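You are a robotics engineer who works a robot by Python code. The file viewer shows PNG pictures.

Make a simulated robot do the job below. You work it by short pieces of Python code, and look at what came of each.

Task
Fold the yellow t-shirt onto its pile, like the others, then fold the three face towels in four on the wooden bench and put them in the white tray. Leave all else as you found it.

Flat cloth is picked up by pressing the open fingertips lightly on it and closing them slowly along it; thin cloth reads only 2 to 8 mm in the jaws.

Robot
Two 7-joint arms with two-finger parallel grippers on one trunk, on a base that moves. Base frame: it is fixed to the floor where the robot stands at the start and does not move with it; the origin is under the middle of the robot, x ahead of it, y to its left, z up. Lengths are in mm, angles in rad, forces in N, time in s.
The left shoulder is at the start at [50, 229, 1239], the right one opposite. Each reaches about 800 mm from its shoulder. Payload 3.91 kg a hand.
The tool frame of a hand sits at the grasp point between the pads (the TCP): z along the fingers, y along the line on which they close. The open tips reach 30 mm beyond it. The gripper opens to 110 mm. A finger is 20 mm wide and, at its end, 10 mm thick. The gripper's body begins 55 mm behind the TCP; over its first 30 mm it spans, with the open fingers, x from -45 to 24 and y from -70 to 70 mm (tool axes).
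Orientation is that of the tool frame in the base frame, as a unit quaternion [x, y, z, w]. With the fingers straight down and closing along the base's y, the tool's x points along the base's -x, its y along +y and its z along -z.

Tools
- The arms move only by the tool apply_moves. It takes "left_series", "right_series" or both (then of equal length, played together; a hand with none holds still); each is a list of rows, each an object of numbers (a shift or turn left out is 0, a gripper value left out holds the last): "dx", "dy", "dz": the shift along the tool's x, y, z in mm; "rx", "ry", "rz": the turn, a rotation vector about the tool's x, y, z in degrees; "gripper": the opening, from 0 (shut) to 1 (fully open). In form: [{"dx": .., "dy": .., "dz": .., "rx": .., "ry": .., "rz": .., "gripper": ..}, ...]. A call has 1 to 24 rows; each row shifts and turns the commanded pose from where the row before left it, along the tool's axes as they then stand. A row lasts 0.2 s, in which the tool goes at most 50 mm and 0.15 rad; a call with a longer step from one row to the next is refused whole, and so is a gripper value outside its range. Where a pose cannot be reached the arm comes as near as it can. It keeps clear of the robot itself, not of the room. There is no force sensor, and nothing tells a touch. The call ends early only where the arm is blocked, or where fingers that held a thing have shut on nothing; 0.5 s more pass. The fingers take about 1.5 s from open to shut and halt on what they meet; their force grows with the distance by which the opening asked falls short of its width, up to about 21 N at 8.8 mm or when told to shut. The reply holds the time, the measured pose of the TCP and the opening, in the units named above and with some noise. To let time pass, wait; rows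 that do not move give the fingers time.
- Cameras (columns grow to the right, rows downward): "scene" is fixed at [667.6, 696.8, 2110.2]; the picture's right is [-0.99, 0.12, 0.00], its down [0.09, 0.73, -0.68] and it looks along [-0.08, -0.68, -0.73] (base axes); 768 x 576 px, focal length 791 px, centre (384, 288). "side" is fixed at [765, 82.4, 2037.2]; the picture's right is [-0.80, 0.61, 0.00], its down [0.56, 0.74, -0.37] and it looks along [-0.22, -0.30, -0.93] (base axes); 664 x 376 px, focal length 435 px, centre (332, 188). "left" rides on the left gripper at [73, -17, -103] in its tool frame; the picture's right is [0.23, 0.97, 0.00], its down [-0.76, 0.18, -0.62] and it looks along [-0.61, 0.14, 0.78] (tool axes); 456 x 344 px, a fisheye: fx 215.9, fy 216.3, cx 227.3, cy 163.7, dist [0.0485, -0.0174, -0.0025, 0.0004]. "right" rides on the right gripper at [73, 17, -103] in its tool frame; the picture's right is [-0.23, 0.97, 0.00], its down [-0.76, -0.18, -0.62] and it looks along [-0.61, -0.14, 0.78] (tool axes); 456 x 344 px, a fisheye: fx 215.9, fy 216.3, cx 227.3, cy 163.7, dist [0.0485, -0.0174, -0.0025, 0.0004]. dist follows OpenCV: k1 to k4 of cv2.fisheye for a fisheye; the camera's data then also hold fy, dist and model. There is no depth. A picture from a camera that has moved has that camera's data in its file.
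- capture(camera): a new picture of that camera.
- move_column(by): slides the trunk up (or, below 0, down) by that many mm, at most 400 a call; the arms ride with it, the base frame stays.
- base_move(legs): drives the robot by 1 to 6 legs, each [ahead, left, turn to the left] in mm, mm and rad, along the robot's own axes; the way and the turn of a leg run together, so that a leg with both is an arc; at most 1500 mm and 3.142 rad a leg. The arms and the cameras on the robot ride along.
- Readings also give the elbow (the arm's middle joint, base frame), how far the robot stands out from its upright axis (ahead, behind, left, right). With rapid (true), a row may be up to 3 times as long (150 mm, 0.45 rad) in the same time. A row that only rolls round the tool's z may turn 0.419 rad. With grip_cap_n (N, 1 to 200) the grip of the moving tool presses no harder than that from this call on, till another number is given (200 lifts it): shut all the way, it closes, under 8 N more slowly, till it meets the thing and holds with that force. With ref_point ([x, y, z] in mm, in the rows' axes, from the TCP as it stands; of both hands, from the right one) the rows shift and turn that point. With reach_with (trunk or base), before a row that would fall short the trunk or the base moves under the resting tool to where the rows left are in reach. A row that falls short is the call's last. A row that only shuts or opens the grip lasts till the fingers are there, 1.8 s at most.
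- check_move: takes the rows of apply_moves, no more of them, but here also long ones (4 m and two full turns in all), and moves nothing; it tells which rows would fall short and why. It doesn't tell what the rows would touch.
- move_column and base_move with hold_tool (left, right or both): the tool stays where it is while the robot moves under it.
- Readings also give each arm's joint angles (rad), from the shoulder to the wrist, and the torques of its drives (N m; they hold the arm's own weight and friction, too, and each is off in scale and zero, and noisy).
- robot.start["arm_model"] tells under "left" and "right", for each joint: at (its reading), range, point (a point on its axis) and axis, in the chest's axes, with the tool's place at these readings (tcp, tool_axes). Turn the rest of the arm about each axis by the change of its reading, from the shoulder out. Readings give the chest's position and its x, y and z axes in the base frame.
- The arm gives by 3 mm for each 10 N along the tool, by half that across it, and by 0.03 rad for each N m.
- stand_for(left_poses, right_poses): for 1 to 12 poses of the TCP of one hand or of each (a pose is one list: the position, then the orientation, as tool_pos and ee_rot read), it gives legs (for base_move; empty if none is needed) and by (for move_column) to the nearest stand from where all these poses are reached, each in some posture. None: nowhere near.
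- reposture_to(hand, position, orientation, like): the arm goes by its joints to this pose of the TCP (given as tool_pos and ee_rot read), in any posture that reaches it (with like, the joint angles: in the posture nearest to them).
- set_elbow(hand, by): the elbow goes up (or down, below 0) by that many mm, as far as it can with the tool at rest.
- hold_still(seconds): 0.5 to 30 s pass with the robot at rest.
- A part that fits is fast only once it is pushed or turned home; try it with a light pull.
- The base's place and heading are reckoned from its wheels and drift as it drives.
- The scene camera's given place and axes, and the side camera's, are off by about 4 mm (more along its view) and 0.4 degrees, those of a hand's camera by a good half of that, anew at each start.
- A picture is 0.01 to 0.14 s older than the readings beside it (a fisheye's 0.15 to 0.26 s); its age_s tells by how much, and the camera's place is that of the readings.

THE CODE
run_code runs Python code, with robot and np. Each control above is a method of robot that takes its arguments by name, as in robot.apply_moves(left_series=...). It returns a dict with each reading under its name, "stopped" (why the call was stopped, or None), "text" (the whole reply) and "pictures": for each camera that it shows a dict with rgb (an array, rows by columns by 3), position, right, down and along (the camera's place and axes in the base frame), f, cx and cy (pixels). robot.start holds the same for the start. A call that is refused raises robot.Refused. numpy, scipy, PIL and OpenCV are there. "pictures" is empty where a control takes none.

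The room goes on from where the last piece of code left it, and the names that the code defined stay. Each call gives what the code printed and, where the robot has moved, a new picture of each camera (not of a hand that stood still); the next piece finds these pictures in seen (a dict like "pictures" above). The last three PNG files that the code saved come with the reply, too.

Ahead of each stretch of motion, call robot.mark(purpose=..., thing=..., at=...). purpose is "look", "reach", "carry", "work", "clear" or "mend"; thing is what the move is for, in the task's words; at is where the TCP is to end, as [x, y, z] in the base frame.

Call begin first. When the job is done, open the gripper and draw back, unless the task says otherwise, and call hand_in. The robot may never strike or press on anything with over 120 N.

Request:
begin()

```text
The code runs in /workdir/runs/start0.
time_s: 0.0
left_tool_pos: [284.9, 46.0, 1470.6]
left_ee_rot: [-0.002, 1.0, 0.003, -0.003]
left_opening: 109.9
left_joint angles: [2.756, 0.241, -1.775, 1.255, -0.464, 2.004, -1.99]
left_joint torques: [6.72, 1.74, 2.67, -4.29, 0.02, 0.02, 0.05]
left_elbow: [169.0, 283.9, 1520.0]
right_tool_pos: [387.0, -287.9, 1430.5]
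right_ee_rot: [0.003, 1.0, -0.003, -0.001]
right_opening: 109.9
right_joint angles: [-0.279, 2.553, 0.757, 1.281, -0.682, 1.974, -2.702]
right_joint torques: [7.89, 4.9, 2.79, -3.73, 0.06, 0.01, 0.02]
right_elbow: [137.0, -390.1, 1490.0]
trunk travel left (down, up): [-459.0, 44.0]
robot x, y, heading: [1.2, -0.1, 0.002]
stands out: [430.0, 300.0, 350.0, 460.0]
chest position: [-0.0, -0.2, 1238.6]
chest axes: [[1.0, 0.0, 0.0], [0.0, 1.0, 0.0], [0.0, 0.0, 1.0]]
at 0 s; pictures: scene, right, left, side
```

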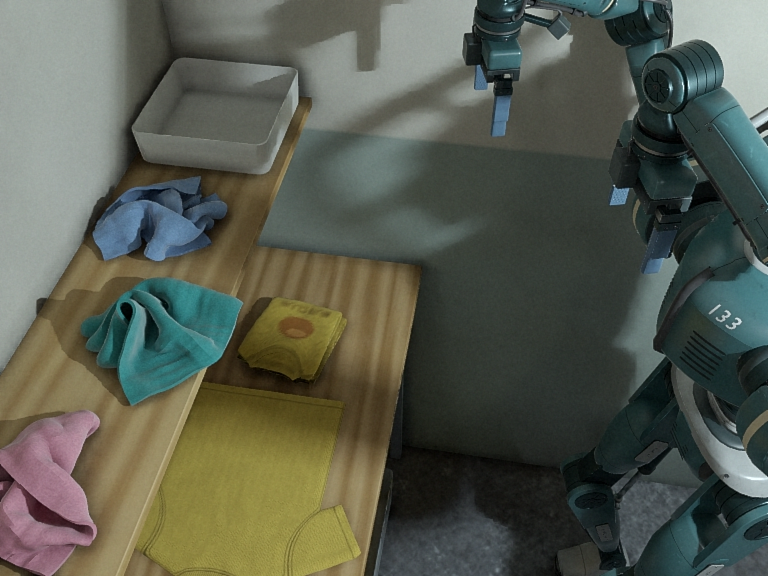

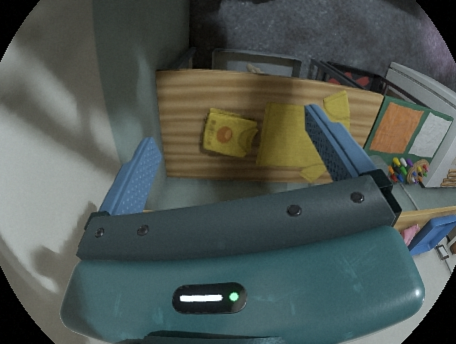

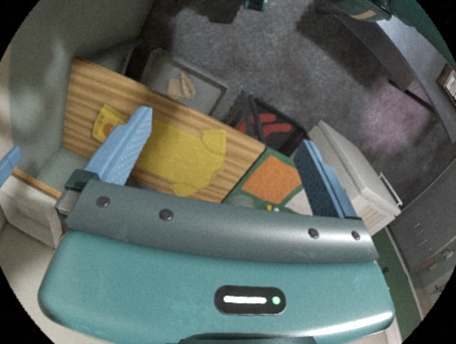

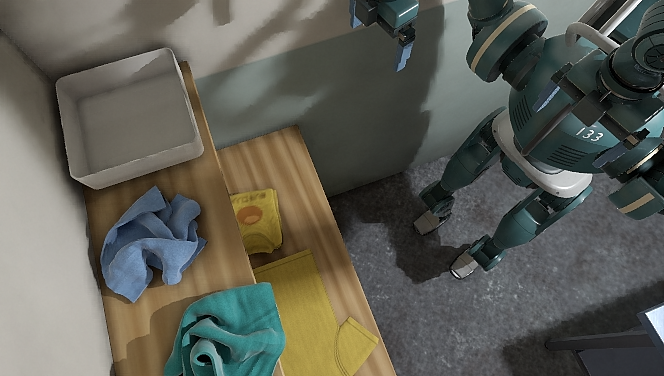

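```python
import numpy as np, cv2, json
from PIL import Image
print(robot.start.keys())
print(robot.start['text'])
for k,v in robot.start['pictures'].items():
    print(k,{a:(b if a!='rgb' else b.shape) for a,b in v.items()})
print(json.dumps(robot.start['arm_model'],default=str))
def save(name,pic,s=2,box=None):
    im=pic['rgb'] if isinstance(pic,dict) else pic
    if box is not None:
        im=im[box[1]:box[3],box[0]:box[2]]
    im=cv2.resize(im,None,fx=s,fy=s,interpolation=cv2.INTER_CUBIC)
    Image.fromarray(im).save(name)
P=robot.start['pictures']
save('scene.png',P['scene'],2)
save('side.png',P['side'],2)
save('right.png',P['right'],3)
print([m for m in dir(robot) if not m.startswith('_')])
```

```text
dict_keys(['stopped', 'text', 'time_s', 'left_tool_pos', 'left_ee_rot', 'left_opening', 'left_joint angles', 'left_joint torques', 'left_elbow', 'right_tool_pos', 'right_ee_rot', 'right_opening', 'right_joint angles', 'right_joint torques', 'right_elbow', 'trunk travel left (down, up)', 'robot x, y, heading', 'stands out', 'chest position', 'chest axes', 'pictures', 'arm_model'])
time_s: 0.0
left_tool_pos: [284.9, 46.0, 1470.6]
left_ee_rot: [-0.002, 1.0, 0.003, -0.003]
left_opening: 109.9
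left_joint angles: [2.756, 0.241, -1.775, 1.255, -0.464, 2.004, -1.99]
left_joint torques: [6.72, 1.74, 2.67, -4.29, 0.02, 0.02, 0.05]
left_elbow: [169.0, 283.9, 1520.0]
right_tool_pos: [387.0, -287.9, 1430.5]
right_ee_rot: [0.003, 1.0, -0.003, -0.001]
right_opening: 109.9
right_joint angles: [-0.279, 2.553, 0.757, 1.281, -0.682, 1.974, -2.702]
right_joint torques: [7.89, 4.9, 2.79, -3.73, 0.06, 0.01, 0.02]
right_elbow: [137.0, -390.1, 1490.0]
trunk travel left (down, up): [-459.0, 44.0]
robot x, y, heading: [1.2, -0.1, 0.002]
stands out: [430.0, 300.0, 350.0, 460.0]
chest position: [-0.0, -0.2, 1238.6]
chest axes: [[1.0, 0.0, 0.0], [0.0, 1.0, 0.0], [0.0, 0.0, 1.0]]
scene {'position': array([ 667.6,  696.8, 2110.2]), 'right': array([-0.9923,  0.1235,  0.    ]), 'down': array([ 0.0905,  0.7274, -0.6803]), 'along': array([-0.084 , -0.6751, -0.733 ]), 'f': 791.3, 'cx': 384.0, 'cy': 288.0, 'age_s': 0.05, 'rgb': (576, 768, 3)}
right {'position': array([ 314.6, -269.4, 1532.7]), 'right': array([ 0.2338,  0.9723, -0.006 ]), 'down': array([ 0.7616, -0.1792,  0.6228]), 'along': array([ 0.6045, -0.1502, -0.7824]), 'f': 215.9, 'cx': 227.3, 'cy': 163.7, 'fy': 216.3, 'dist': array([ 0.0485, -0.0174, -0.0025,  0.0004]), 'model': 'fisheye', 'age_s': 0.221, 'rgb': (344, 456, 3)}
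left {'position': array([ 213.5,   28.6, 1574.5]), 'right': array([-0.231 ,  0.973 ,  0.0075]), 'down': array([0.7649, 0.1769, 0.6193]), 'along': array([ 0.6012,  0.1488, -0.7851]), 'f': 215.9, 'cx': 227.3, 'cy': 163.7, 'fy': 216.3, 'dist': array([ 0.0485, -0.0174, -0.0025,  0.0004]), 'model': 'fisheye', 'age_s': 0.18, 'rgb': (344, 456, 3)}
side {'position': array([ 765. ,   82.4, 2037.2]), 'right': array([-0.7961,  0.6052,  0.    ]), 'down': array([ 0.562 ,  0.7393, -0.3709]), 'along': array([-0.2245, -0.2953, -0.9287]), 'f': 435.2, 'cx': 332.0, 'cy': 188.0, 'age_s': 0.054, 'rgb': (376, 664, 3)}
{"left": {"at": [2.75675, 0.23998, -1.775, 1.25472, -0.46496, 2.00311, -1.98898], "range": [[-1.15192, 2.96706], [-0.40143, 2.56563], [-2.56563, 2.56563], [0.03491, 2.51327], [-2.86234, 2.86234], [-2.00713, 2.00713], [-3.00197, 3.00197]], "point": [[50.0, 164.6, 0.0], [50.0, 229.0, 0.0], [83.9, 251.1, 83.7], [168.6, 283.7, 281.9], [209.8, 214.4, 337.7], [286.3, 45.0, 421.9], [285.9, 45.3, 366.9]], "axis": [[0.0, -1.0, 0.0], [-0.9268, 0.0, 0.3755], [-0.3647, -0.2377, -0.9003], [0.8895, 0.197, -0.4123], [-0.3751, 0.8302, -0.4125], [0.9121, 0.4099, -0.0043], [0.0069, -0.0047, 1.0]], "slides": [false, false, false, false, false, false, false], "tcp": [285.0, 45.9, 231.9], "tool_axes": [[-1.0, -0.0042, 0.0068], [-0.0042, 1.0, 0.0047], [-0.0069, 0.0047, -1.0]]}, "right": {"at": [-0.27943, 2.55359, 0.75782, 1.28072, -0.68225, 1.97432, -2.70125], "range": [[-1.15192, 2.96706], [-0.40143, 2.56563], [-2.56563, 2.56563], [0.03491, 2.51327], [-2.86234, 2.86234], [-2.00713, 2.00713], [-3.00197, 3.00197]], "point": [[50.0, -164.6, 0.0], [50.0, -229.0, 0.0], [71.3, -280.6, 74.4], [137.2, -389.5, 251.2], [217.2, -366.1, 302.9], [387.6, -286.6, 382.0], [387.5, -287.0, 327.0]], "axis": [[0.0, -1.0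, 0.0], [-0.9612, 0.0, 0.2758], [0.2295, -0.5547, 0.7997], [-0.5496, 0.6043, 0.5769], [0.8354, 0.3893, 0.388], [-0.4203, 0.9074, -0.0055], [-0.0023, -0.0072, -1.0]], "slides": [false, false, false, false, false, false, false], "tcp": [387.2, -288.0, 192.0], "tool_axes": [[-1.0, 0.0065, 0.0023], [0.0065, 1.0, -0.0072], [-0.0023, -0.0072, -1.0]]}}
['Refused', 'start']
at 0 s; pictures: scene.png, side.png, right.png
```

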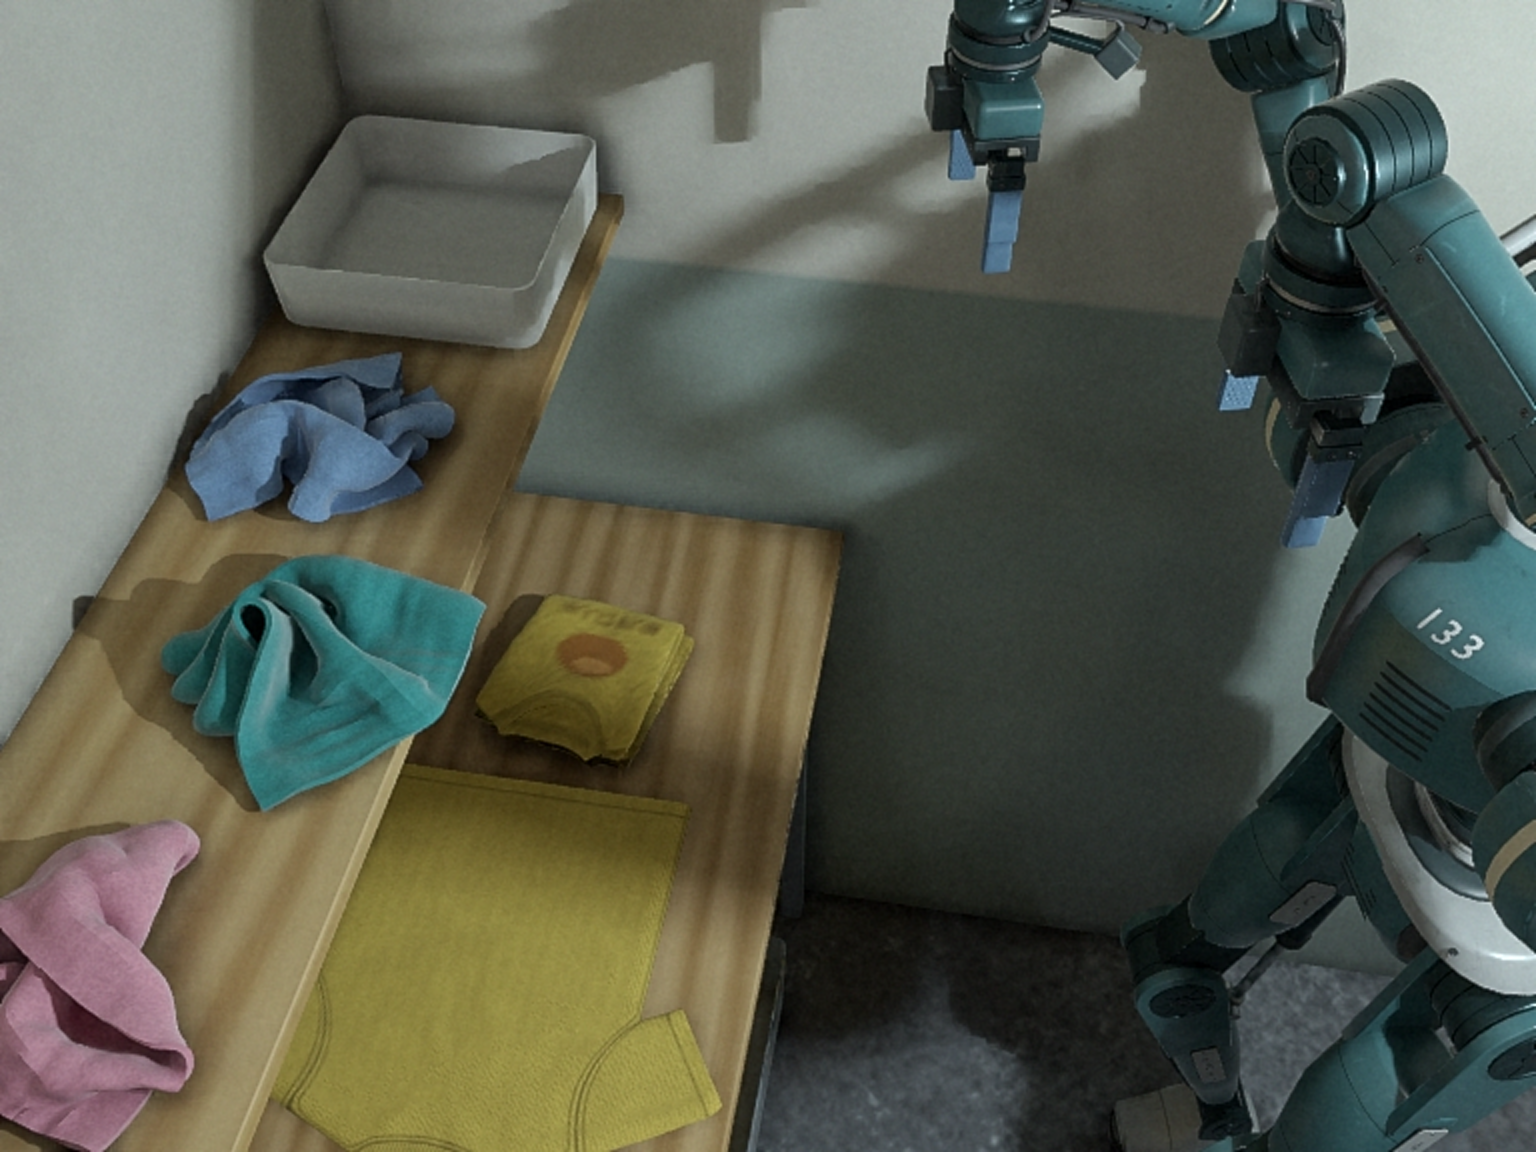

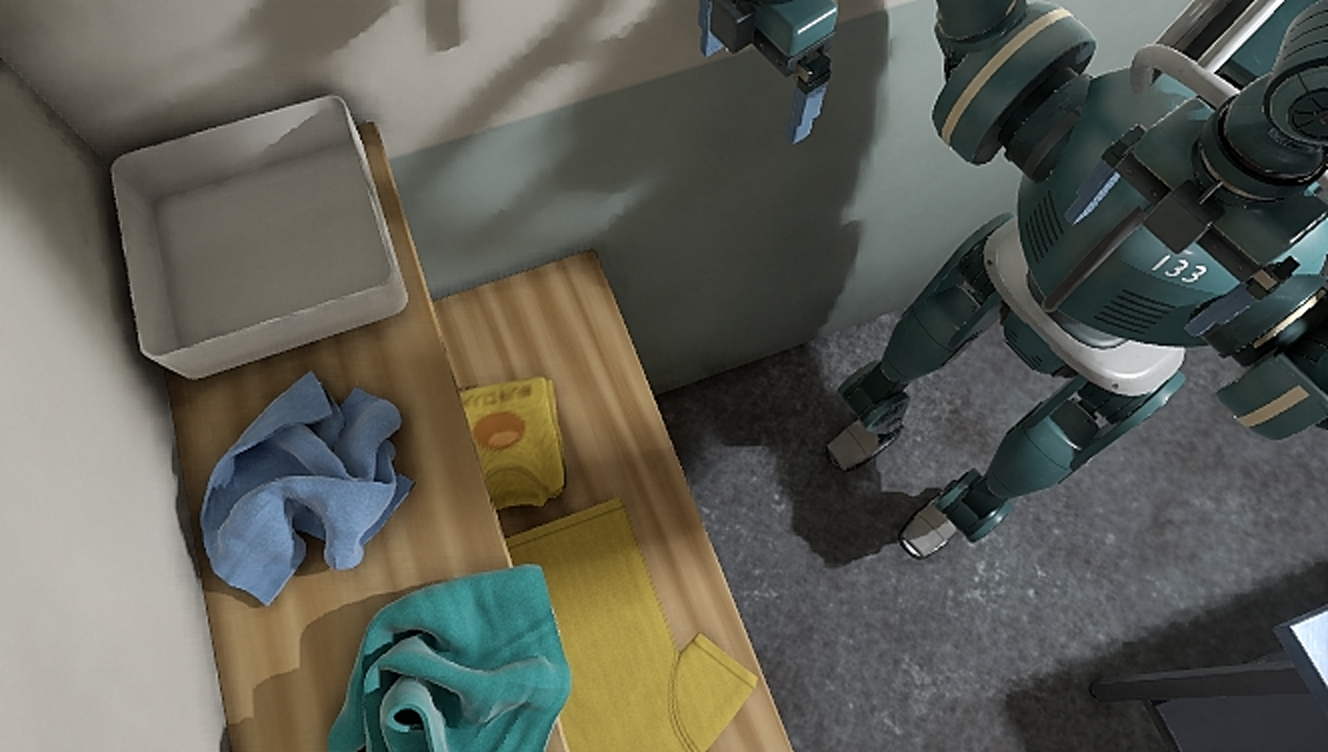

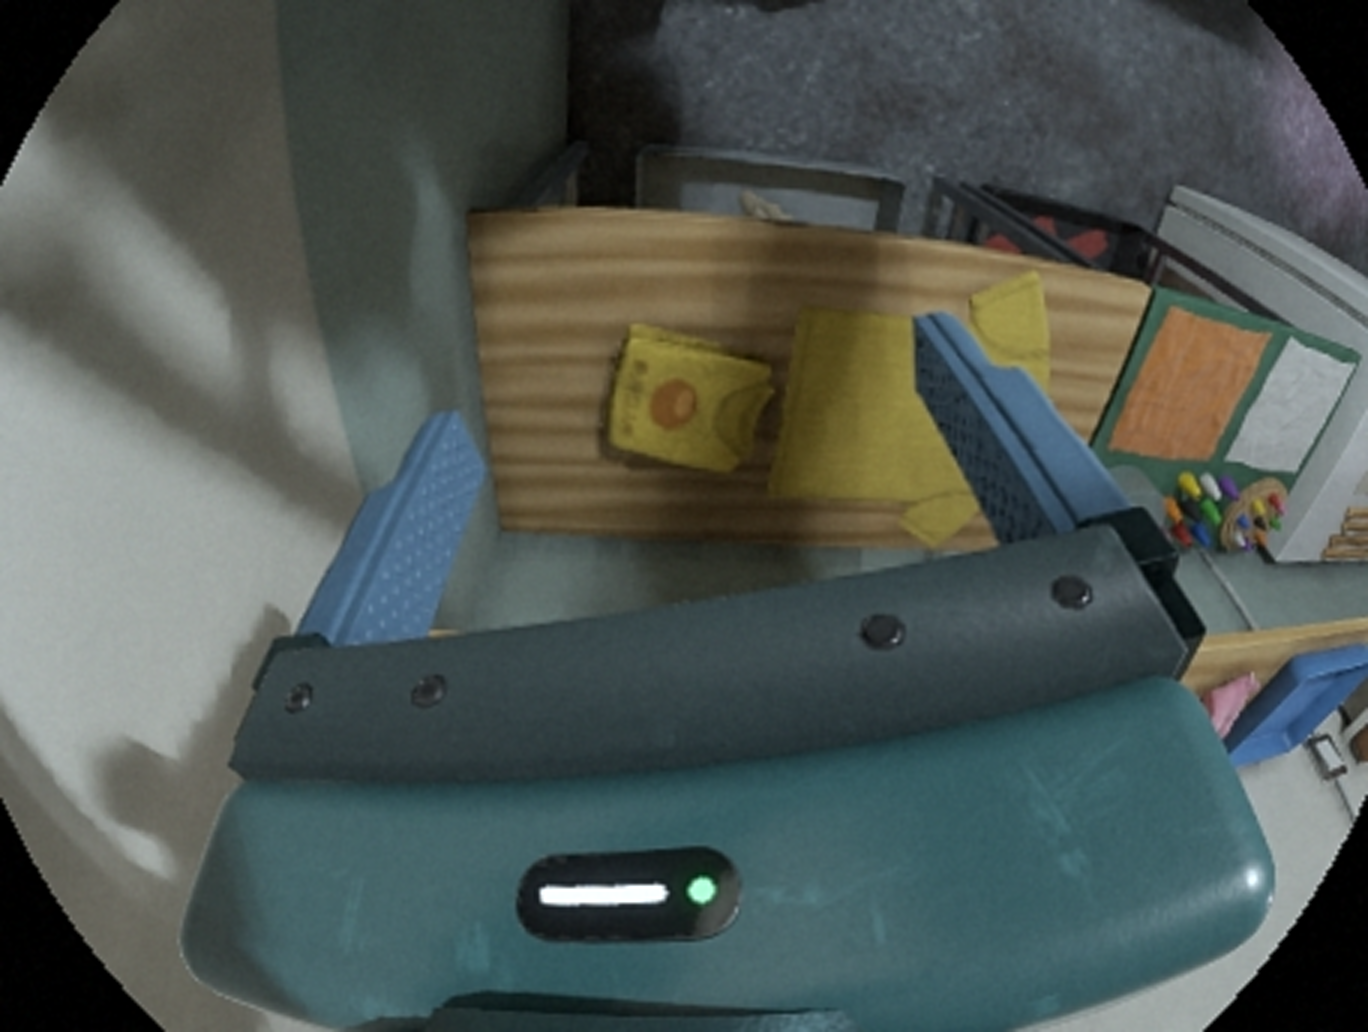

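```python
from scipy.spatial.transform import Rotation as Rot
def ray(pic,u,v):
    if pic.get('model')=='fisheye':
        K=np.array([[pic['f'],0,pic['cx']],[0,pic['fy'],pic['cy']],[0,0,1]])
        xd=(u-pic['cx'])/pic['f']; yd=(v-pic['cy'])/pic['fy']
        td=np.hypot(xd,yd); th=td; k=pic['dist']
        for _ in range(20):
            f=th*(1+k[0]*th**2+k[1]*th**4+k[2]*th**6+k[3]*th**8)-td
            df=1+3*k[0]*th**2+5*k[1]*th**4+7*k[2]*th**6+9*k[3]*th**8
            th-=f/df
        s=np.sin(th)/max(td,1e-9)
        d=pic['right']*xd*s+pic['down']*yd*s+pic['along']*np.cos(th)
    else:
        d=pic['right']*(u-pic['cx'])/pic['f']+pic['down']*(v-pic['cy'])/pic['f']+pic['along']
    return np.array(pic['position'],float),d/np.linalg.norm(d)
def proj(pic,X):
    X=np.asarray(X,float)-pic['position']
    x=X@pic['right'];y=X@pic['down'];z=X@pic['along']
    if pic.get('model')=='fisheye':
        r=np.hypot(x,y);th=np.arctan2(r,z);k=pic['dist']
        td=th*(1+k[0]*th**2+k[1]*th**4+k[2]*th**6+k[3]*th**8)
        return np.stack([pic['cx']+pic['f']*td*x/np.maximum(r,1e-9),pic['cy']+pic['fy']*td*y/np.maximum(r,1e-9)],-1)
    return np.stack([pic['cx']+pic['f']*x/z,pic['cy']+pic['f']*y/z],-1)
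def onz(pic,u,v,z):
    o,d=ray(pic,u,v); return o+d*(z-o[2])/d[2]
def tri(*obs):
    A=np.zeros((3,3));b=np.zeros(3);rs=[]
    for pic,u,v in obs:
        o,d=ray(pic,u,v);M=np.eye(3)-np.outer(d,d);A+=M;b+=M@o;rs.append((o,M))
    X=np.linalg.solve(A,b)
    return X.round(1),[round(float(np.linalg.norm(M@(X-o))),1) for o,M in rs]
def up(u,s,o=0): return (u+0.5)/s-0.5+o
S,D,R_,L_=P['scene'],P['side'],P['right'],P['left']
def T2(a,b,c=None):
    ob=[(S,up(a[0],2),up(a[1],2)),(D,up(b[0],2),up(b[1],2))]
    if c: ob.append((R_,up(c[0],3),up(c[1],3)))
    return tri(*ob)
print('bench corner',T2((843,533),(596,250)),T2((843,533),(596,250),(468,211)))
print('shirt hem near',T2((688,804),(620,498)),T2((688,804),(620,498),(800,309)))
print('sleeve a',T2((684,1010),(699,632)),T2((684,1010),(699,632),(971,297)))
print('sleeve b',T2((721,1107),(757,680)),T2((721,1107),(757,680),(1037,270)))
print('armpit',T2((641,1020),(678,653)))
print('shelf corner',T2((623,197),(373,122)))
print('pile corner',T2((683,625),(549,377)))
print('blue corner',T2((401,352),(311,371)))
print('blue corner2',T2((210,520),(267,605)))
print('blue corner3',T2((423,484),(415,483)))
print('teal corner',T2((486,605),(540,566)))
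print('tray rim',T2((590,137),(337,97)),T2((357,118),(113,160)),T2((266,256),(143,352)),T2((525,290),(398,282)))
print('tray bottom',T2((525,348),(405,310)),T2((295,322),(190,378)))
save('left.png',P['left'],3)
save('pile.png',S,8,(225,280,365,400))
save('pile2.png',R_,10,(190,90,280,170))
```

```text
bench corner (array([ 428.6, -539.7,  828.8]), [0.0, 0.0]) (array([ 423.5, -549.9,  813.9]), [4.1, 2.3, 3.4])
shirt hem near (array([ 635.6, -192.2,  830. ]), [0.4, 0.4]) (array([ 634.2, -203. ,  809.3]), [3.0, 6.1, 3.6])
sleeve a (array([658.4,  18.7, 818.2]), [0.4, 0.4]) (array([658.2,  13.7, 805. ]), [1.8, 4.4, 2.9])
sleeve b (array([635.3, 113.3, 821.1]), [0.3, 0.3]) (array([634.8, 107.9, 803.3]), [2.4, 6.0, 4.1])
armpit (array([697.2,  22.9, 816.8]), [0.2, 0.2])
shelf corner (array([ 646.5, -605.1, 1248. ]), [0.9, 0.9])
pile corner (array([ 619.3, -387.4,  872.1]), [3.0, 3.0])
blue corner (array([ 844.2, -370.6, 1268.3]), [0.1, 0.1])
blue corner2 (array([ 986. , -207.4, 1249.5]), [0.9, 0.9])
blue corner3 (array([ 823.8, -221. , 1255.8]), [0.7, 0.7])
teal corner (array([ 775.2,  -88.6, 1254.7]), [1.2, 1.2])
tray rim (array([ 672.1, -584.1, 1327.9]), [0.5, 0.5]) (array([ 885.5, -658. , 1319.3]), [0.2, 0.2]) (array([ 950.2, -448.4, 1319.1]), [0.1, 0.1]) (array([ 733.2, -366.4, 1325.5]), [1.7, 1.7])
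tray bottom (array([ 740.7, -378.7, 1256.4]), [1.8, 1.8]) (array([ 942. , -445.5, 1251. ]), [1.1, 1.1])
at 0 s; pictures: left.png, pile.png, pile2.png
```

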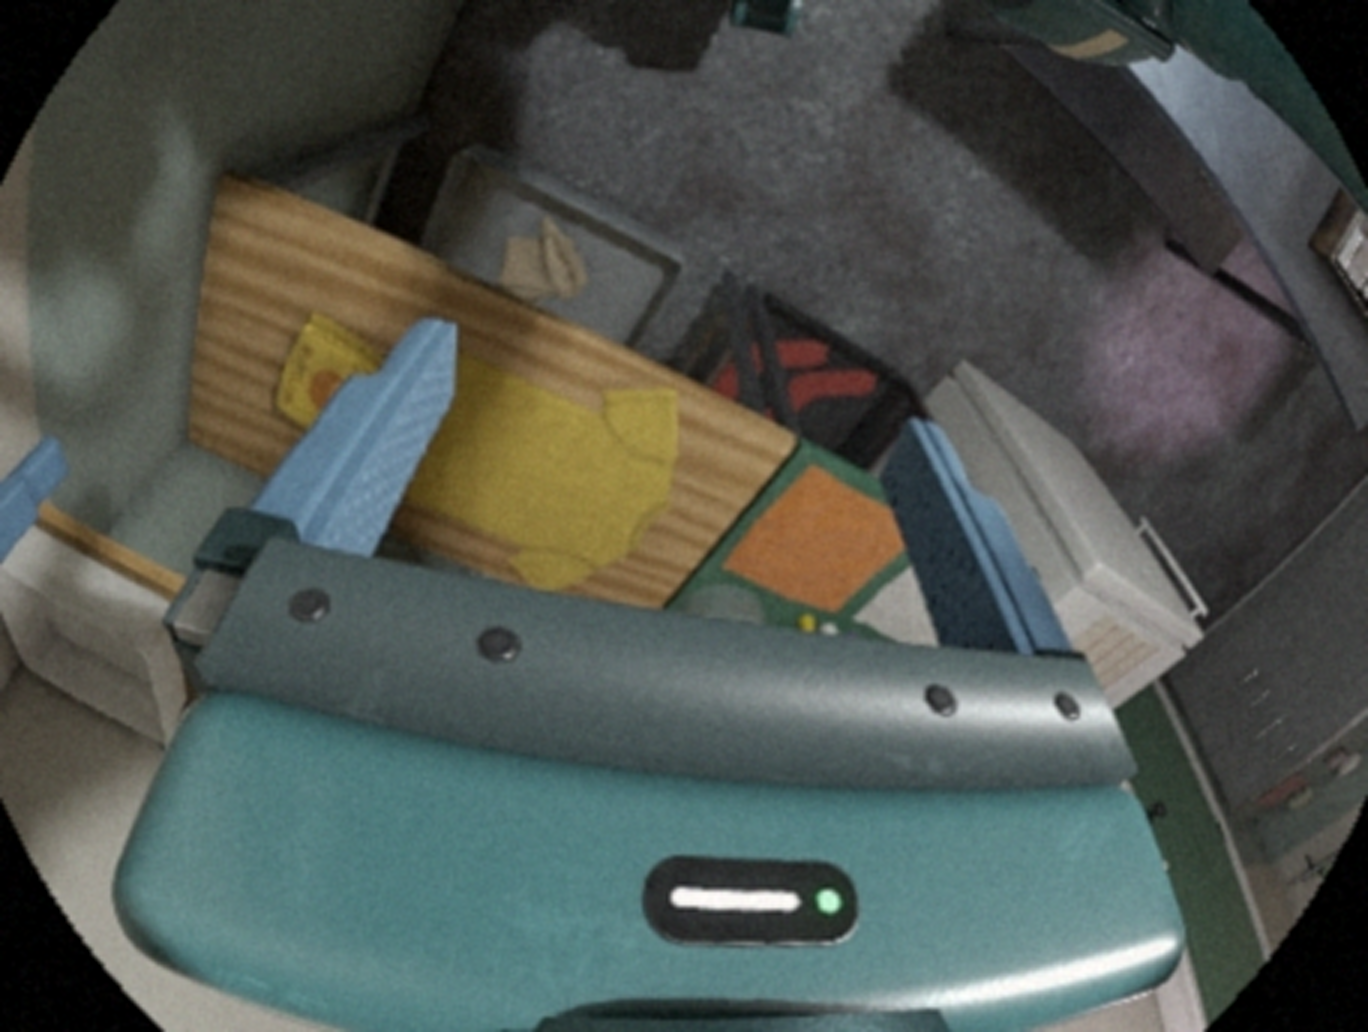

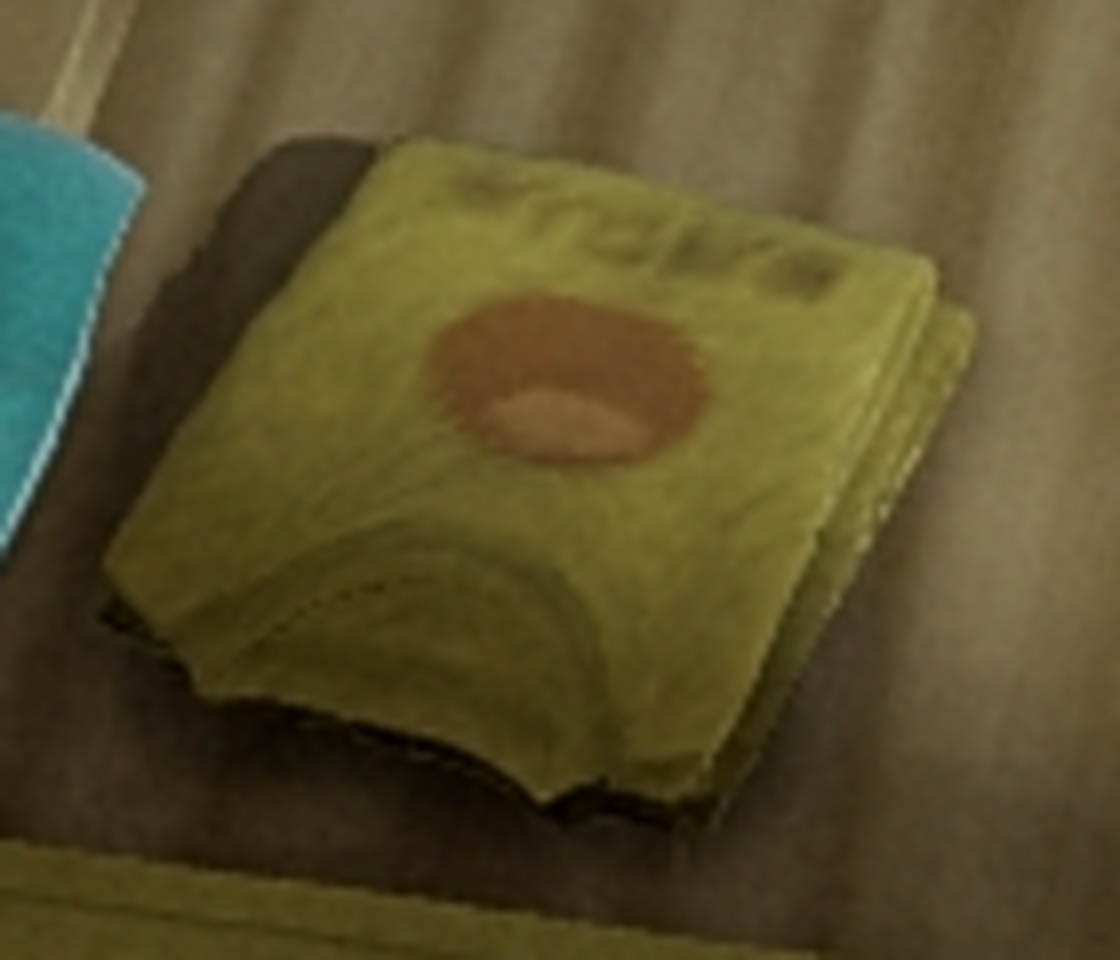

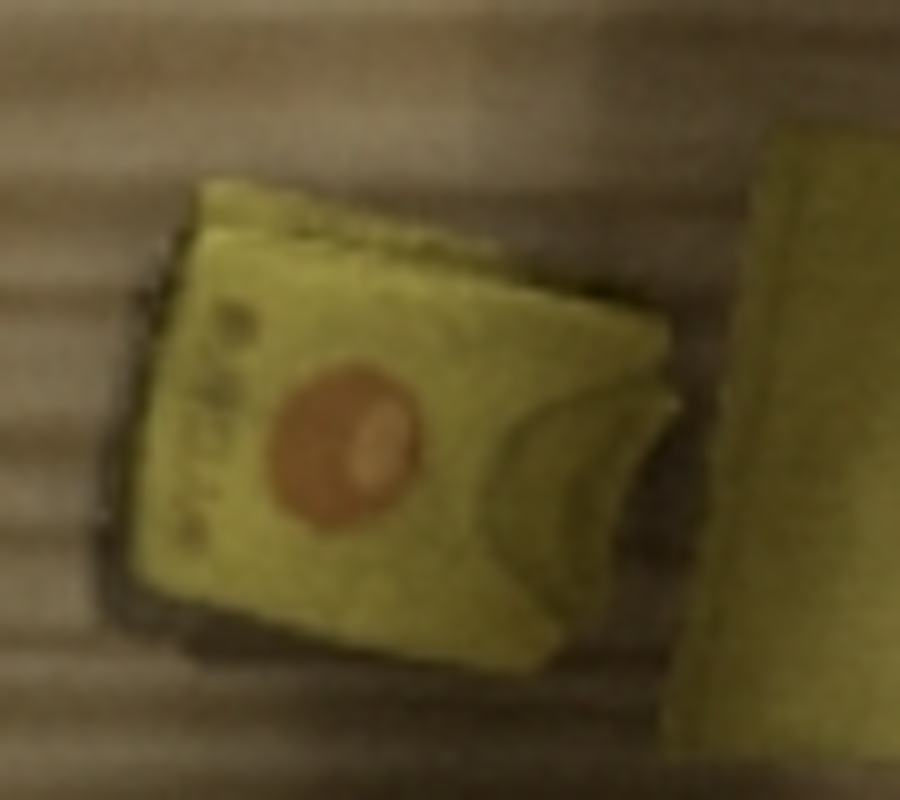

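```python
ANG=np.arctan2(*( (onz(S,up(722,2),up(1150,2),812)-onz(S,up(843,2),up(533,2),812))[[0,1]] ))
print(np.degrees(ANG))
print(onz(S,up(722,2),up(1150,2),812),onz(S,up(843,2),up(533,2),812))
print('shelf edge',onz(S,up(232,2),up(1150,2),1245),onz(S,up(610,2),up(197,2),1245),onz(S,up(250,2),up(1150,2),1225))
def ortho(pic,z,x0,x1,y0,y1,s=1.0,grid=100,name=None,gain=1.0):
    # image: up=+x, left=+y
    xs=np.arange(x1,x0,-1/s);ys=np.arange(y1,y0,-1/s)
    Y,X=np.meshgrid(ys,xs)
    uv=proj(pic,np.stack([X,Y,np.full_like(X,z)],-1)).astype(np.float32)
    im=cv2.remap(pic['rgb'],uv[...,0],uv[...,1],cv2.INTER_CUBIC)
    im=np.clip(im*gain,0,255).astype(np.uint8)
    if grid:
        for x in np.arange(np.ceil(x0/grid)*grid,x1,grid):
            r=int((x1-x)*s);cv2.line(im,(0,r),(12,r),(255,255,255),1);cv2.putText(im,str(int(x)),(14,r+4),0,0.45,(255,255,255),1)
            for y in np.arange(np.ceil(y0/grid)*grid,y1,grid):
                c=int((y1-y)*s);cv2.drawMarker(im,(c,r),(255,255,255),cv2.MARKER_CROSS,7,1)
        for y in np.arange(np.ceil(y0/grid)*grid,y1,grid):
            c=int((y1-y)*s);cv2.putText(im,str(int(y)),(c-15,14),0,0.45,(255,255,255),1)
    if name: Image.fromarray(im).save(name)
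    return im
ortho(S,808,350,1250,-800,600,1.0,name='oS.png',gain=1.3)
ortho(R_,808,350,1250,-800,600,1.0,name='oR.png',gain=1.3)
ortho(L_,808,350,1250,-800,600,1.0,name='oL.png',gain=1.3);
```

```text
16.85623916091431
[638.37773038 146.60754734 812.        ] [ 425.51778356 -555.92568452  812.        ]
shelf edge [ 919.4986244   296.34327664 1245.        ] [ 658.00316675 -611.771816   1245.        ] [ 915.12223768  288.35568809 1225.        ]
at 0 s; pictures: oS.png, oR.png, oL.png
```

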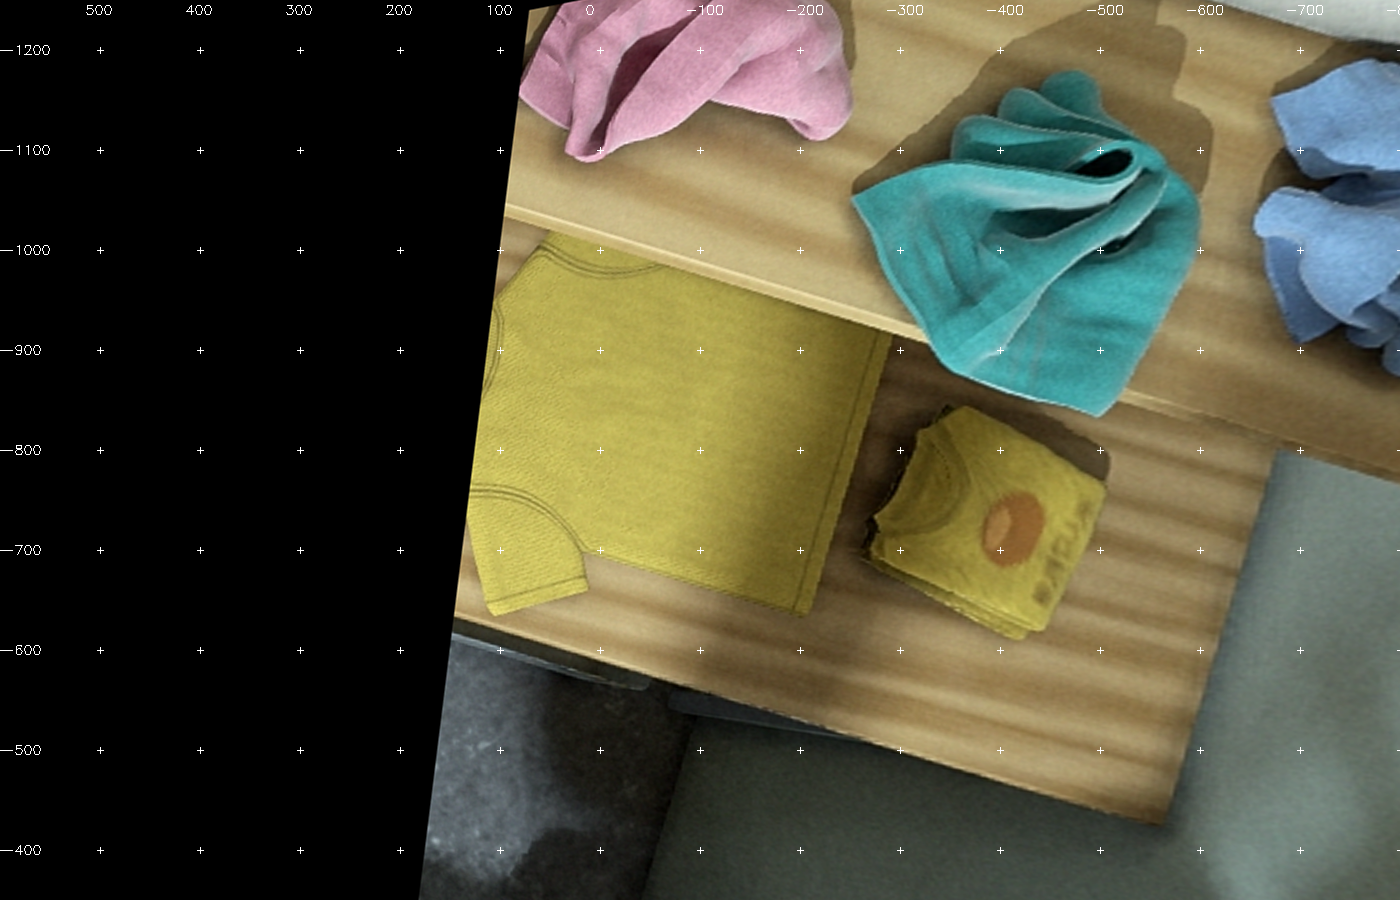

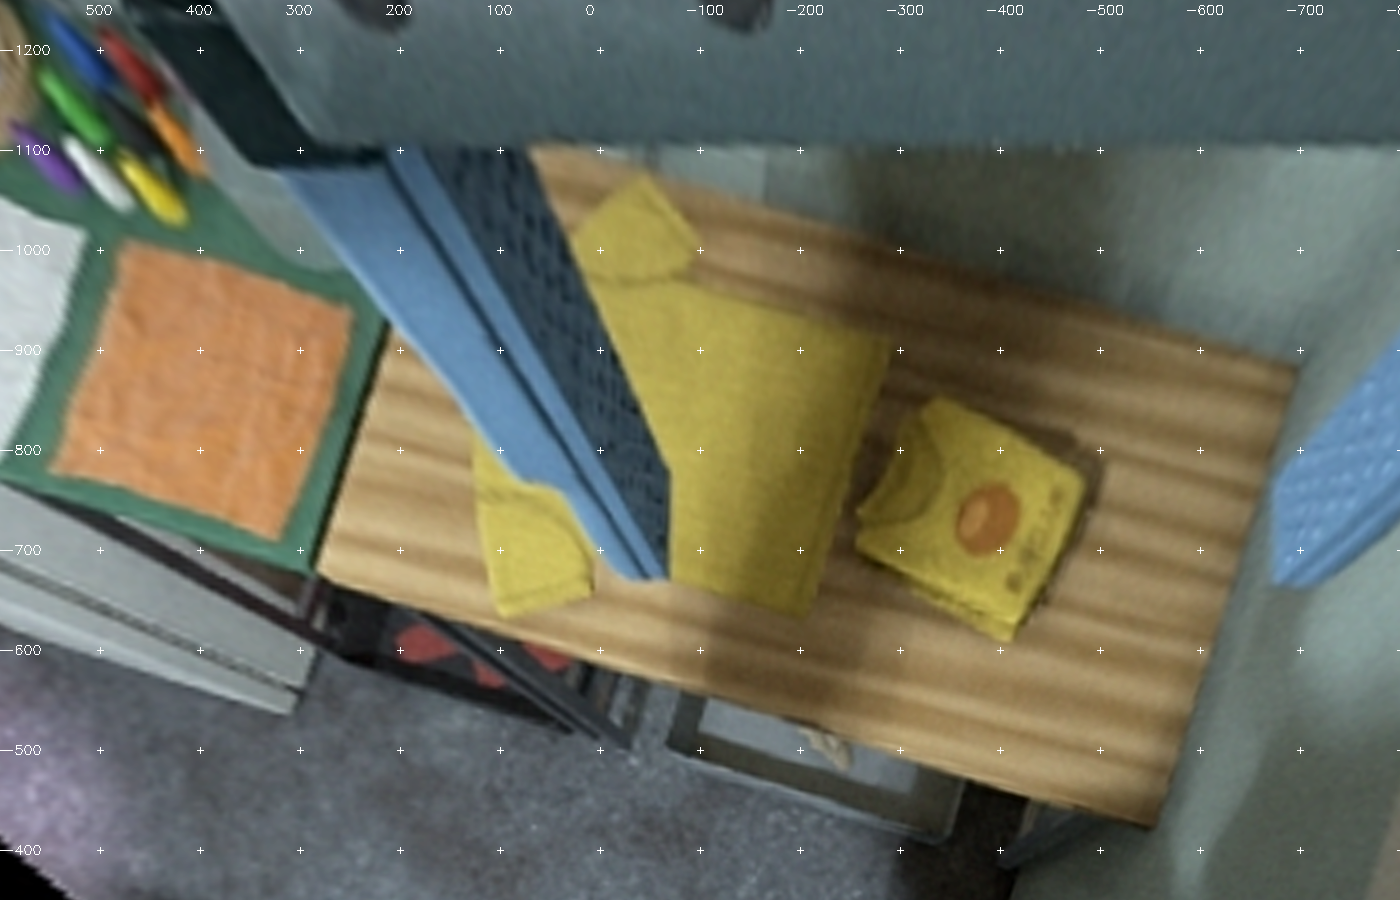

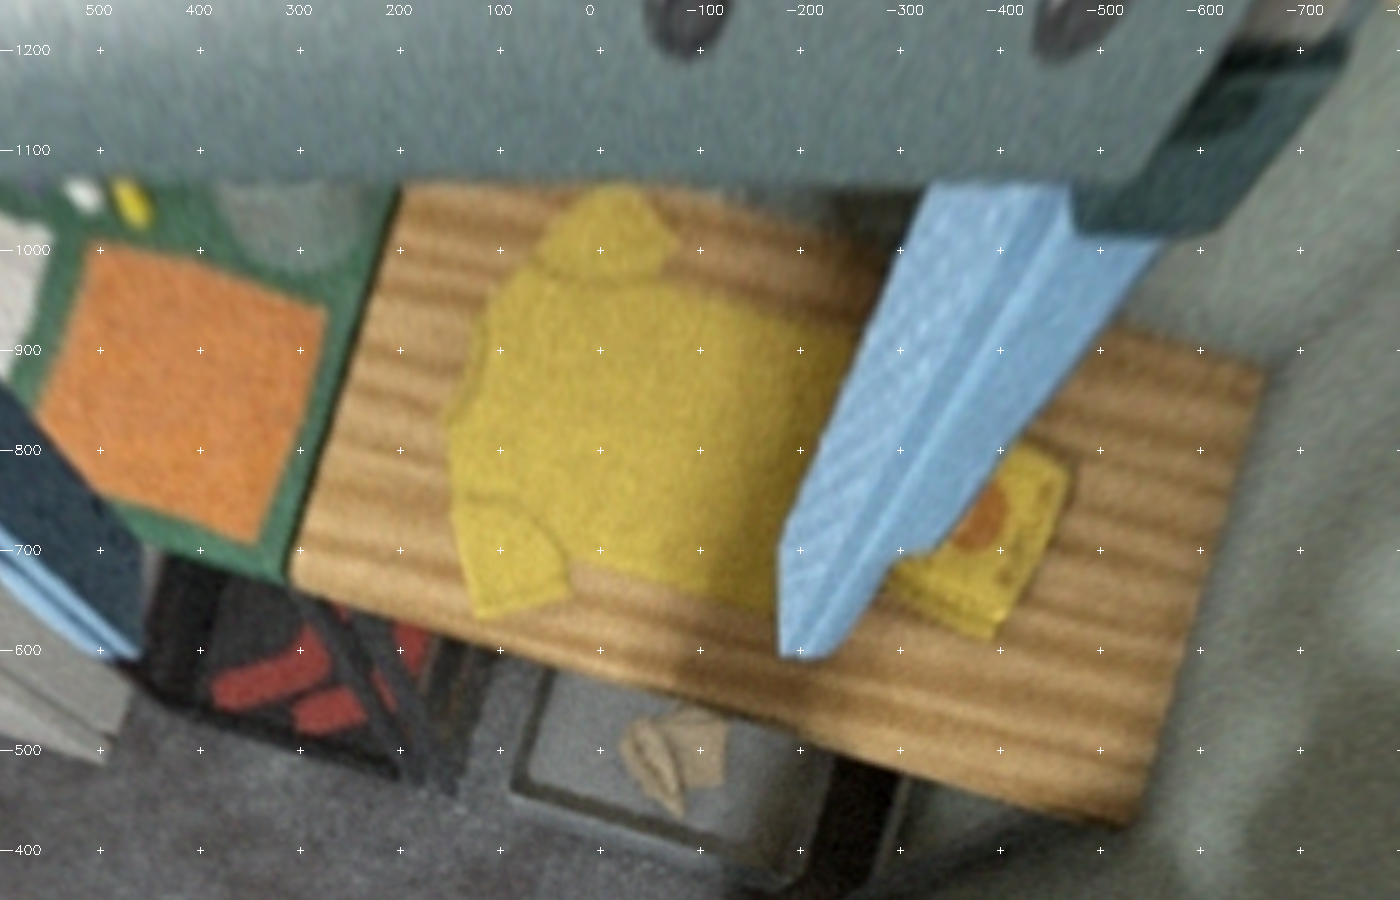

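```python
import time
TH=np.radians(-16.8)
EU=np.array([np.cos(TH),np.sin(TH),0]);EV=np.array([-np.sin(TH),np.cos(TH),0]);EZ=np.array([0,0,1.])
O=np.array([425.,-555,0])
RB=np.stack([EU,EV,EZ],1)
def W(u,v=None,z=None):
    p=np.array([u,v,z],float) if v is not None else np.asarray(u,float)
    return O+p@RB.T
def B(p): return (np.asarray(p,float)-O)@RB
print('robot',B([0,0,0]))
print('toe',T2((1113,1110),(828,455)),onz(D,up(828,2),up(455,2),30),onz(D,up(902,2),up(540,2),30))
def TRL(r,l): 
    X,e=tri((R_,up(r[0],3),up(r[1],3)),(L_,up(l[0],3),up(l[1],3))); return X,B(X).round(),e
print('crate',TRL((641,148),(470,146)),TRL((903,181),(683,266)))
print('bench',TRL((468,211),(222,172)),TRL((1152,285),(800,435)),TRL((501,529),(189,440)))
print('leg',TRL((935,177),(730,275)),TRL((585,147),(425,122)))
print('fridge',TRL((1175,186),(962,363)))
print('knee',B(onz(D,up(985,2),up(490,2),250)))
print('other table',onz(D,up(1090,2),up(690,2),0),onz(D,up(1278,2),up(627,2),750),onz(L_,up(1170,3),up(245,3),0))
for nm,p in dict(shelf=[646.5,-605.1,1248],s2=[919,296,1245],t1=[672.1,-584.1,1327.9],t2=[885.5,-658,1319.3],t3=[950.2,-448.4,1319.1],t4=[733.2,-366.4,1325.5],tealc=[775.2,-88.6,1254.7]).items(): print(nm,B(p).round())
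AM=robot.start['arm_model']
def fk(hand,q,allp=False):
    m=AM[hand];Rm=np.eye(3);t=np.zeros(3);pts=[]
    for i in range(7):
        a=np.array(m['axis'][i]);a=a/np.linalg.norm(a);p=np.array(m['point'][i])
        pts.append(Rm@p+t)
        r=Rot.from_rotvec(a*(q[i]-m['at'][i])).as_matrix()
        t=t+Rm@(p-r@p);Rm=Rm@r
    tcp=Rm@np.array(m['tcp'])+t;Rt=Rm@np.array(m['tool_axes']).T
    return (tcp,Rt,pts) if allp else (tcp,Rt)
for h in ['left','right']:
    t,Rt,pts=fk(h,np.zeros(7),True);print(h,t.round(),Rt.round(2),np.round(pts))
```

```text
robot [-567.27343376  408.47380743    0.        ]
toe (array([ 103. , -152.3,   79.7]), [4.0, 4.0]) [  90.42527203 -157.38337333   30.        ] [89.16398339 99.91179571 30.        ]
crate (array([ 529. , -430.1,  -83.3]), array([ 63., 150., -83.]), [6.5, 6.5]) (array([709. , 157.9,  17.7]), array([ 66., 765.,  18.]), [6.1, 6.1])
bench (array([ 433.6, -571.8,  751.4]), array([ 13., -14., 751.]), [4.5, 4.5]) (array([710.2, 342.4, 730.8]), array([ 14., 942., 731.]), [2.6, 2.6]) (array([ 970.4, -763. ,  698.5]), array([582., -41., 698.]), [3.3, 3.3])
leg (array([ 766.4,  308.6, -188.1]), array([  77.,  925., -188.]), [9.9, 9.9]) (array([ 490.8, -566.8, -117.8]), array([  66.,    8., -118.]), [2.5, 2.5])
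fridge (array([ 839.7, 1089.9, -160.7]), array([ -78., 1695., -161.]), [4.0, 4.0])
knee [-649.50793111  515.48497893  250.        ]
other table [-23.68575177 594.12278633   0.        ] [-10.57722607 510.09377853 750.        ] [ 222.80546921 1485.12853342    0.        ]
shelf [ 227.   16. 1248.]
s2 [ 227.  957. 1245.]
t1 [ 245.   44. 1328.]
t2 [ 471.   34. 1319.]
t3 [ 472.  254. 1319.]
t4 [ 241.  270. 1326.]
tealc [ 200.  548. 1255.]
left [  50.  229. -800.] [[-1. -0. -0.]
 [-0.  1.  0.]
 [-0.  0. -1.]] [[  50.  165.    0.]
 [  50.  229.    0.]
 [  50.  229.  -93.]
 [  70.  229. -310.]
 [  50.  229. -406.]
 [  50.  229. -610.]
 [  50.  229. -665.]]
right [  50. -229. -800.] [[-1. -0.  0.]
 [-0.  1.  0.]
 [ 0.  0. -1.]] [[  50. -165.    0.]
 [  50. -229.    0.]
 [  50. -229.  -93.]
 [  70. -229. -310.]
 [  50. -229. -406.]
 [  50. -229. -610.]
 [  50. -229. -665.]]
at 0 s; pictures: none, as the robot has not moved
```

```python
from scipy.optimize import least_squares
def Rtool(yaw=0,pitch=0,roll=0):
    """tool orientation in bench axes. yaw about z (deg), pitch>0: fingers point away from robot(+u), roll>0: fingers point to +v. pitch/roll about bench axes after yaw"""
    R0=np.diag([-1.,1,-1])
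    return Rot.from_euler('x',roll,degrees=True).as_matrix()@Rot.from_euler('y',-pitch,degrees=True).as_matrix()@Rot.from_euler('z',yaw,degrees=True).as_matrix()@R0
print(Rtool(0,30,0)[:,2],Rtool(0,0,30)[:,2])
# fast FK
def _prep(hand):
    m=AM[hand];return [np.array(a)/np.linalg.norm(a) for a in m['axis']],[np.array(p) for p in m['point']],np.array(m['at']),np.array(m['tcp']),np.array(m['tool_axes']).T,np.array(m['range'])
PRE={h:_prep(h) for h in ['left','right']}
def rod(a,t):
    K=np.array([[0,-a[2],a[1]],[a[2],0,-a[0]],[-a[1],a[0],0]]);return np.eye(3)+np.sin(t)*K+(1-np.cos(t))*K@K
def fk(hand,q,allp=False):
    ax,ps,at,tcp,Rt,_=PRE[hand];Rm=np.eye(3);t=np.zeros(3);pts=[];axs=[]
    for i in range(7):
        pts.append(Rm@ps[i]+t);axs.append(Rm@ax[i]);r=rod(ax[i],q[i]-at[i]);t=t+Rm@(ps[i]-r@ps[i]);Rm=Rm@r
    return (Rm@tcp+t,Rm@Rt,np.array(pts),np.array(axs)) if allp else (Rm@tcp+t,Rm@Rt)
def ik(hand,p,R,q0,ez=None,wq=3.0):
    rg=PRE[hand][5];q0=np.clip(q0,rg[:,0]+.021,rg[:,1]-.021)
    def f(q):
        t,Rt,pts,_=fk(hand,q,True)
        r=[t-p,300*Rot.from_matrix(Rt@R.T).as_rotvec(),wq*(q-q0)]
        if ez is not None: r.append([0.1*(pts[3][2]-ez)])
        return np.concatenate(r)
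    s=least_squares(f,q0,bounds=(rg[:,0]+.02,rg[:,1]-.02))
    r=f(s.x);return s.x,np.linalg.norm(r[:3]),np.linalg.norm(r[3:6])/300
for hand,q0 in [('left',np.array(AM['left']['at'])),('right',np.array(AM['right']['at']))]:
    chest=np.array([-235,620,1180.])
    for pb,Rb in ([((445,655,840),Rtool(0,30)),((40,660,840),Rtool(0,0)),((245,760,840),Rtool(0,0))] if hand=='left' else [((385,410,840),Rtool(0,30)),((105,410,840),Rtool(0,0)),((245,590,840),Rtool(0,0)),((245,180,890),Rtool(180,0))]):
        sols=[]
        rng=np.random.default_rng(0)
        for k in range(12):
            rg=PRE[hand][5];qq=rng.uniform(rg[:,0],rg[:,1])
            q,e,er=ik(hand,np.array(pb)-chest,Rb,qq,ez=-150,wq=0.1)
            if e<3 and er<.02 and not any(np.abs(q-s).max()<.3 for s in sols): sols.append(q)
        print(hand,pb)
        for q in sols: print('   ',q.round(2),(fk(hand,q,True)[2][3]+chest).round())
r=robot.check_move(left_series=[dict(dz=450)],right_series=[dict(dz=420)])
print(r['text'])
```

```text
[ 0.5        0.        -0.8660254] [ 0.         0.5       -0.8660254]
left (445, 655, 840)
    [ 1.   -0.18 -0.59  0.59  0.14 -1.08  0.53] [  79.  783. 1030.]
    [ 1.04 -0.13 -0.77  0.59 -2.84  1.07 -2.54] [  85.  794. 1037.]
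left (40, 660, 840)
    [ 1.03  0.43 -1.62  2.13  1.01 -1.61  1.71] [  63.  960. 1030.]
    [ 1.03  0.43 -1.62  2.13 -2.13  1.61 -1.44] [  64.  960. 1030.]
left (245, 760, 840)
    [ 0.97  0.52 -1.19  1.55  1.06 -1.6   0.92] [  49.  988. 1030.]
    [ 0.97  0.52 -1.19  1.55 -2.08  1.6  -2.22] [  49.  988. 1030.]
right (385, 410, 840)
    [ 0.96  0.56 -1.13  1.32  0.71 -1.11  0.75] [  42.  242. 1030.]
    [ 0.96  0.56 -1.13  1.32 -2.43  1.11 -2.4 ] [  42.  242. 1030.]
right (105, 410, 840)
    [ 0.68  0.93 -1.09  2.14  1.01 -1.61  1.08] [ -52.  154. 1030.]
    [ 0.68  0.93 -1.09  2.14 -2.13  1.61 -2.06] [ -52.  154. 1030.]
right (245, 590, 840)
    [ 1.04  0.23 -1.28  1.37  1.04 -1.6   1.05] [  82.  338. 1030.]
    [ 1.04  0.23 -1.28  1.37 -2.1   1.61 -2.09] [  82.  338. 1030.]
right (245, 180, 890)
    [-1.13  2.2   0.52  1.42 -1.15  0.96  0.21] [  -6.  146. 1245.]
    [ 1.03 -0.18  1.13  1.42 -0.99 -1.77  2.09] [  84.  429. 1030.]
    [ 1.03 -0.18  1.13  1.42  2.15  1.78 -1.05] [  84.  429. 1030.]
    [ 0.66  0.92 -0.48  1.42  1.02 -1.75 -2.98] [ -51.  150. 1037.]
    [ 0.64  0.89 -0.43  1.42 -2.15  1.78  0.14] [ -50.  155. 1030.]
every row is in reach
at 0 s; pictures: scene, side
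```

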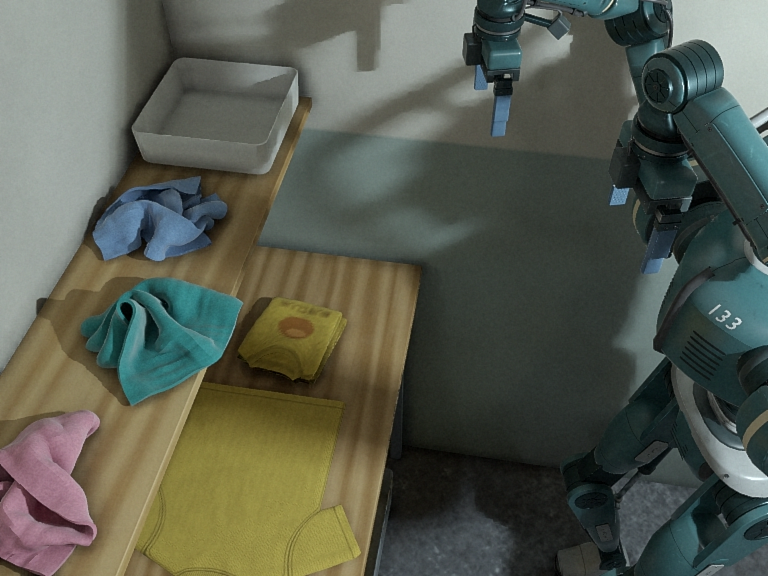

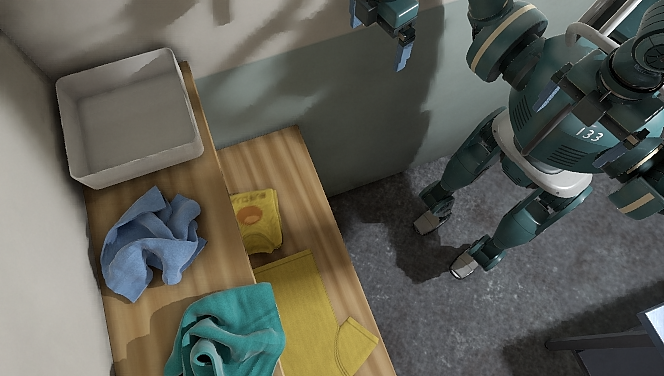

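```python
ST={}
def upd(r):
    global LAST
    for k,v in r.items():
        if k not in('pictures','text'): ST[k]=v
    LAST=r
    if r.get('stopped'): print('STOPPED:',r['stopped'],'\n',r['text'])
    return r
upd(robot.start)
def pose(h): return B(ST[h+'_tool_pos']),RB.T@Rot.from_quat(ST[h+'_ee_rot']).as_matrix()
def show():
    for h in['left','right']:
        p,R=pose(h);print(h,p.round(1),'z',R[:,2].round(2),'y',R[:,1].round(2),'open',ST[h+'_opening'],'elb',B(ST[h+'_elbow']).round(),'q',np.round(ST[h+'_joint angles'],2))
    print('t',ST['time_s'],'chest',B(ST['chest position']).round(),'head',ST['robot x, y, heading'],'out',ST['stands out'])
def leg_to(u,v,head=TH):
    x,y,h=ST['robot x, y, heading'];d=(W(u,v,0)-[x,y,0])[:2];th=head-h
    d=np.array([[np.cos(h),np.sin(h)],[-np.sin(h),np.cos(h)]])@d
    V=np.eye(2) if abs(th)<1e-4 else np.array([[np.sin(th),-(1-np.cos(th))],[1-np.cos(th),np.sin(th)]])/th
    a=np.linalg.solve(V,d);return [float(a[0]),float(a[1]),float(th)]
def mark(purpose,thing,pb): robot.mark(purpose=purpose,thing=thing,at=[float(x) for x in W(pb)])
lg=leg_to(-450,620);print(lg)
mark('reach','yellow t-shirt',(130,430,1020))
upd(robot.base_move(legs=[lg]));show()
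```

```text
[146.43717491590584, 192.60180971251586, -0.2952153143350474]
left [-166.1  663.2 1470.4] z [-0.01  0.01 -1.  ] y [0.   1.   0.01] open 109.9 elb [-280.  902. 1520.] q [ 2.76  0.24 -1.78  1.25 -0.46  2.   -1.99]
right [ -66.5  328.7 1430.5] z [-0.   -0.01 -1.  ] y [ 0.01  1.   -0.01] open 109.9 elb [-318.  229. 1490.] q [-0.28  2.55  0.76  1.28 -0.68  1.97 -2.7 ]
t 2.7 chest [-451.  620. 1238.] head [173.3, 168.6, -0.304] out [430.0, 300.0, 350.0, 460.0]
at 3 s; pictures: scene, right, left, side
```

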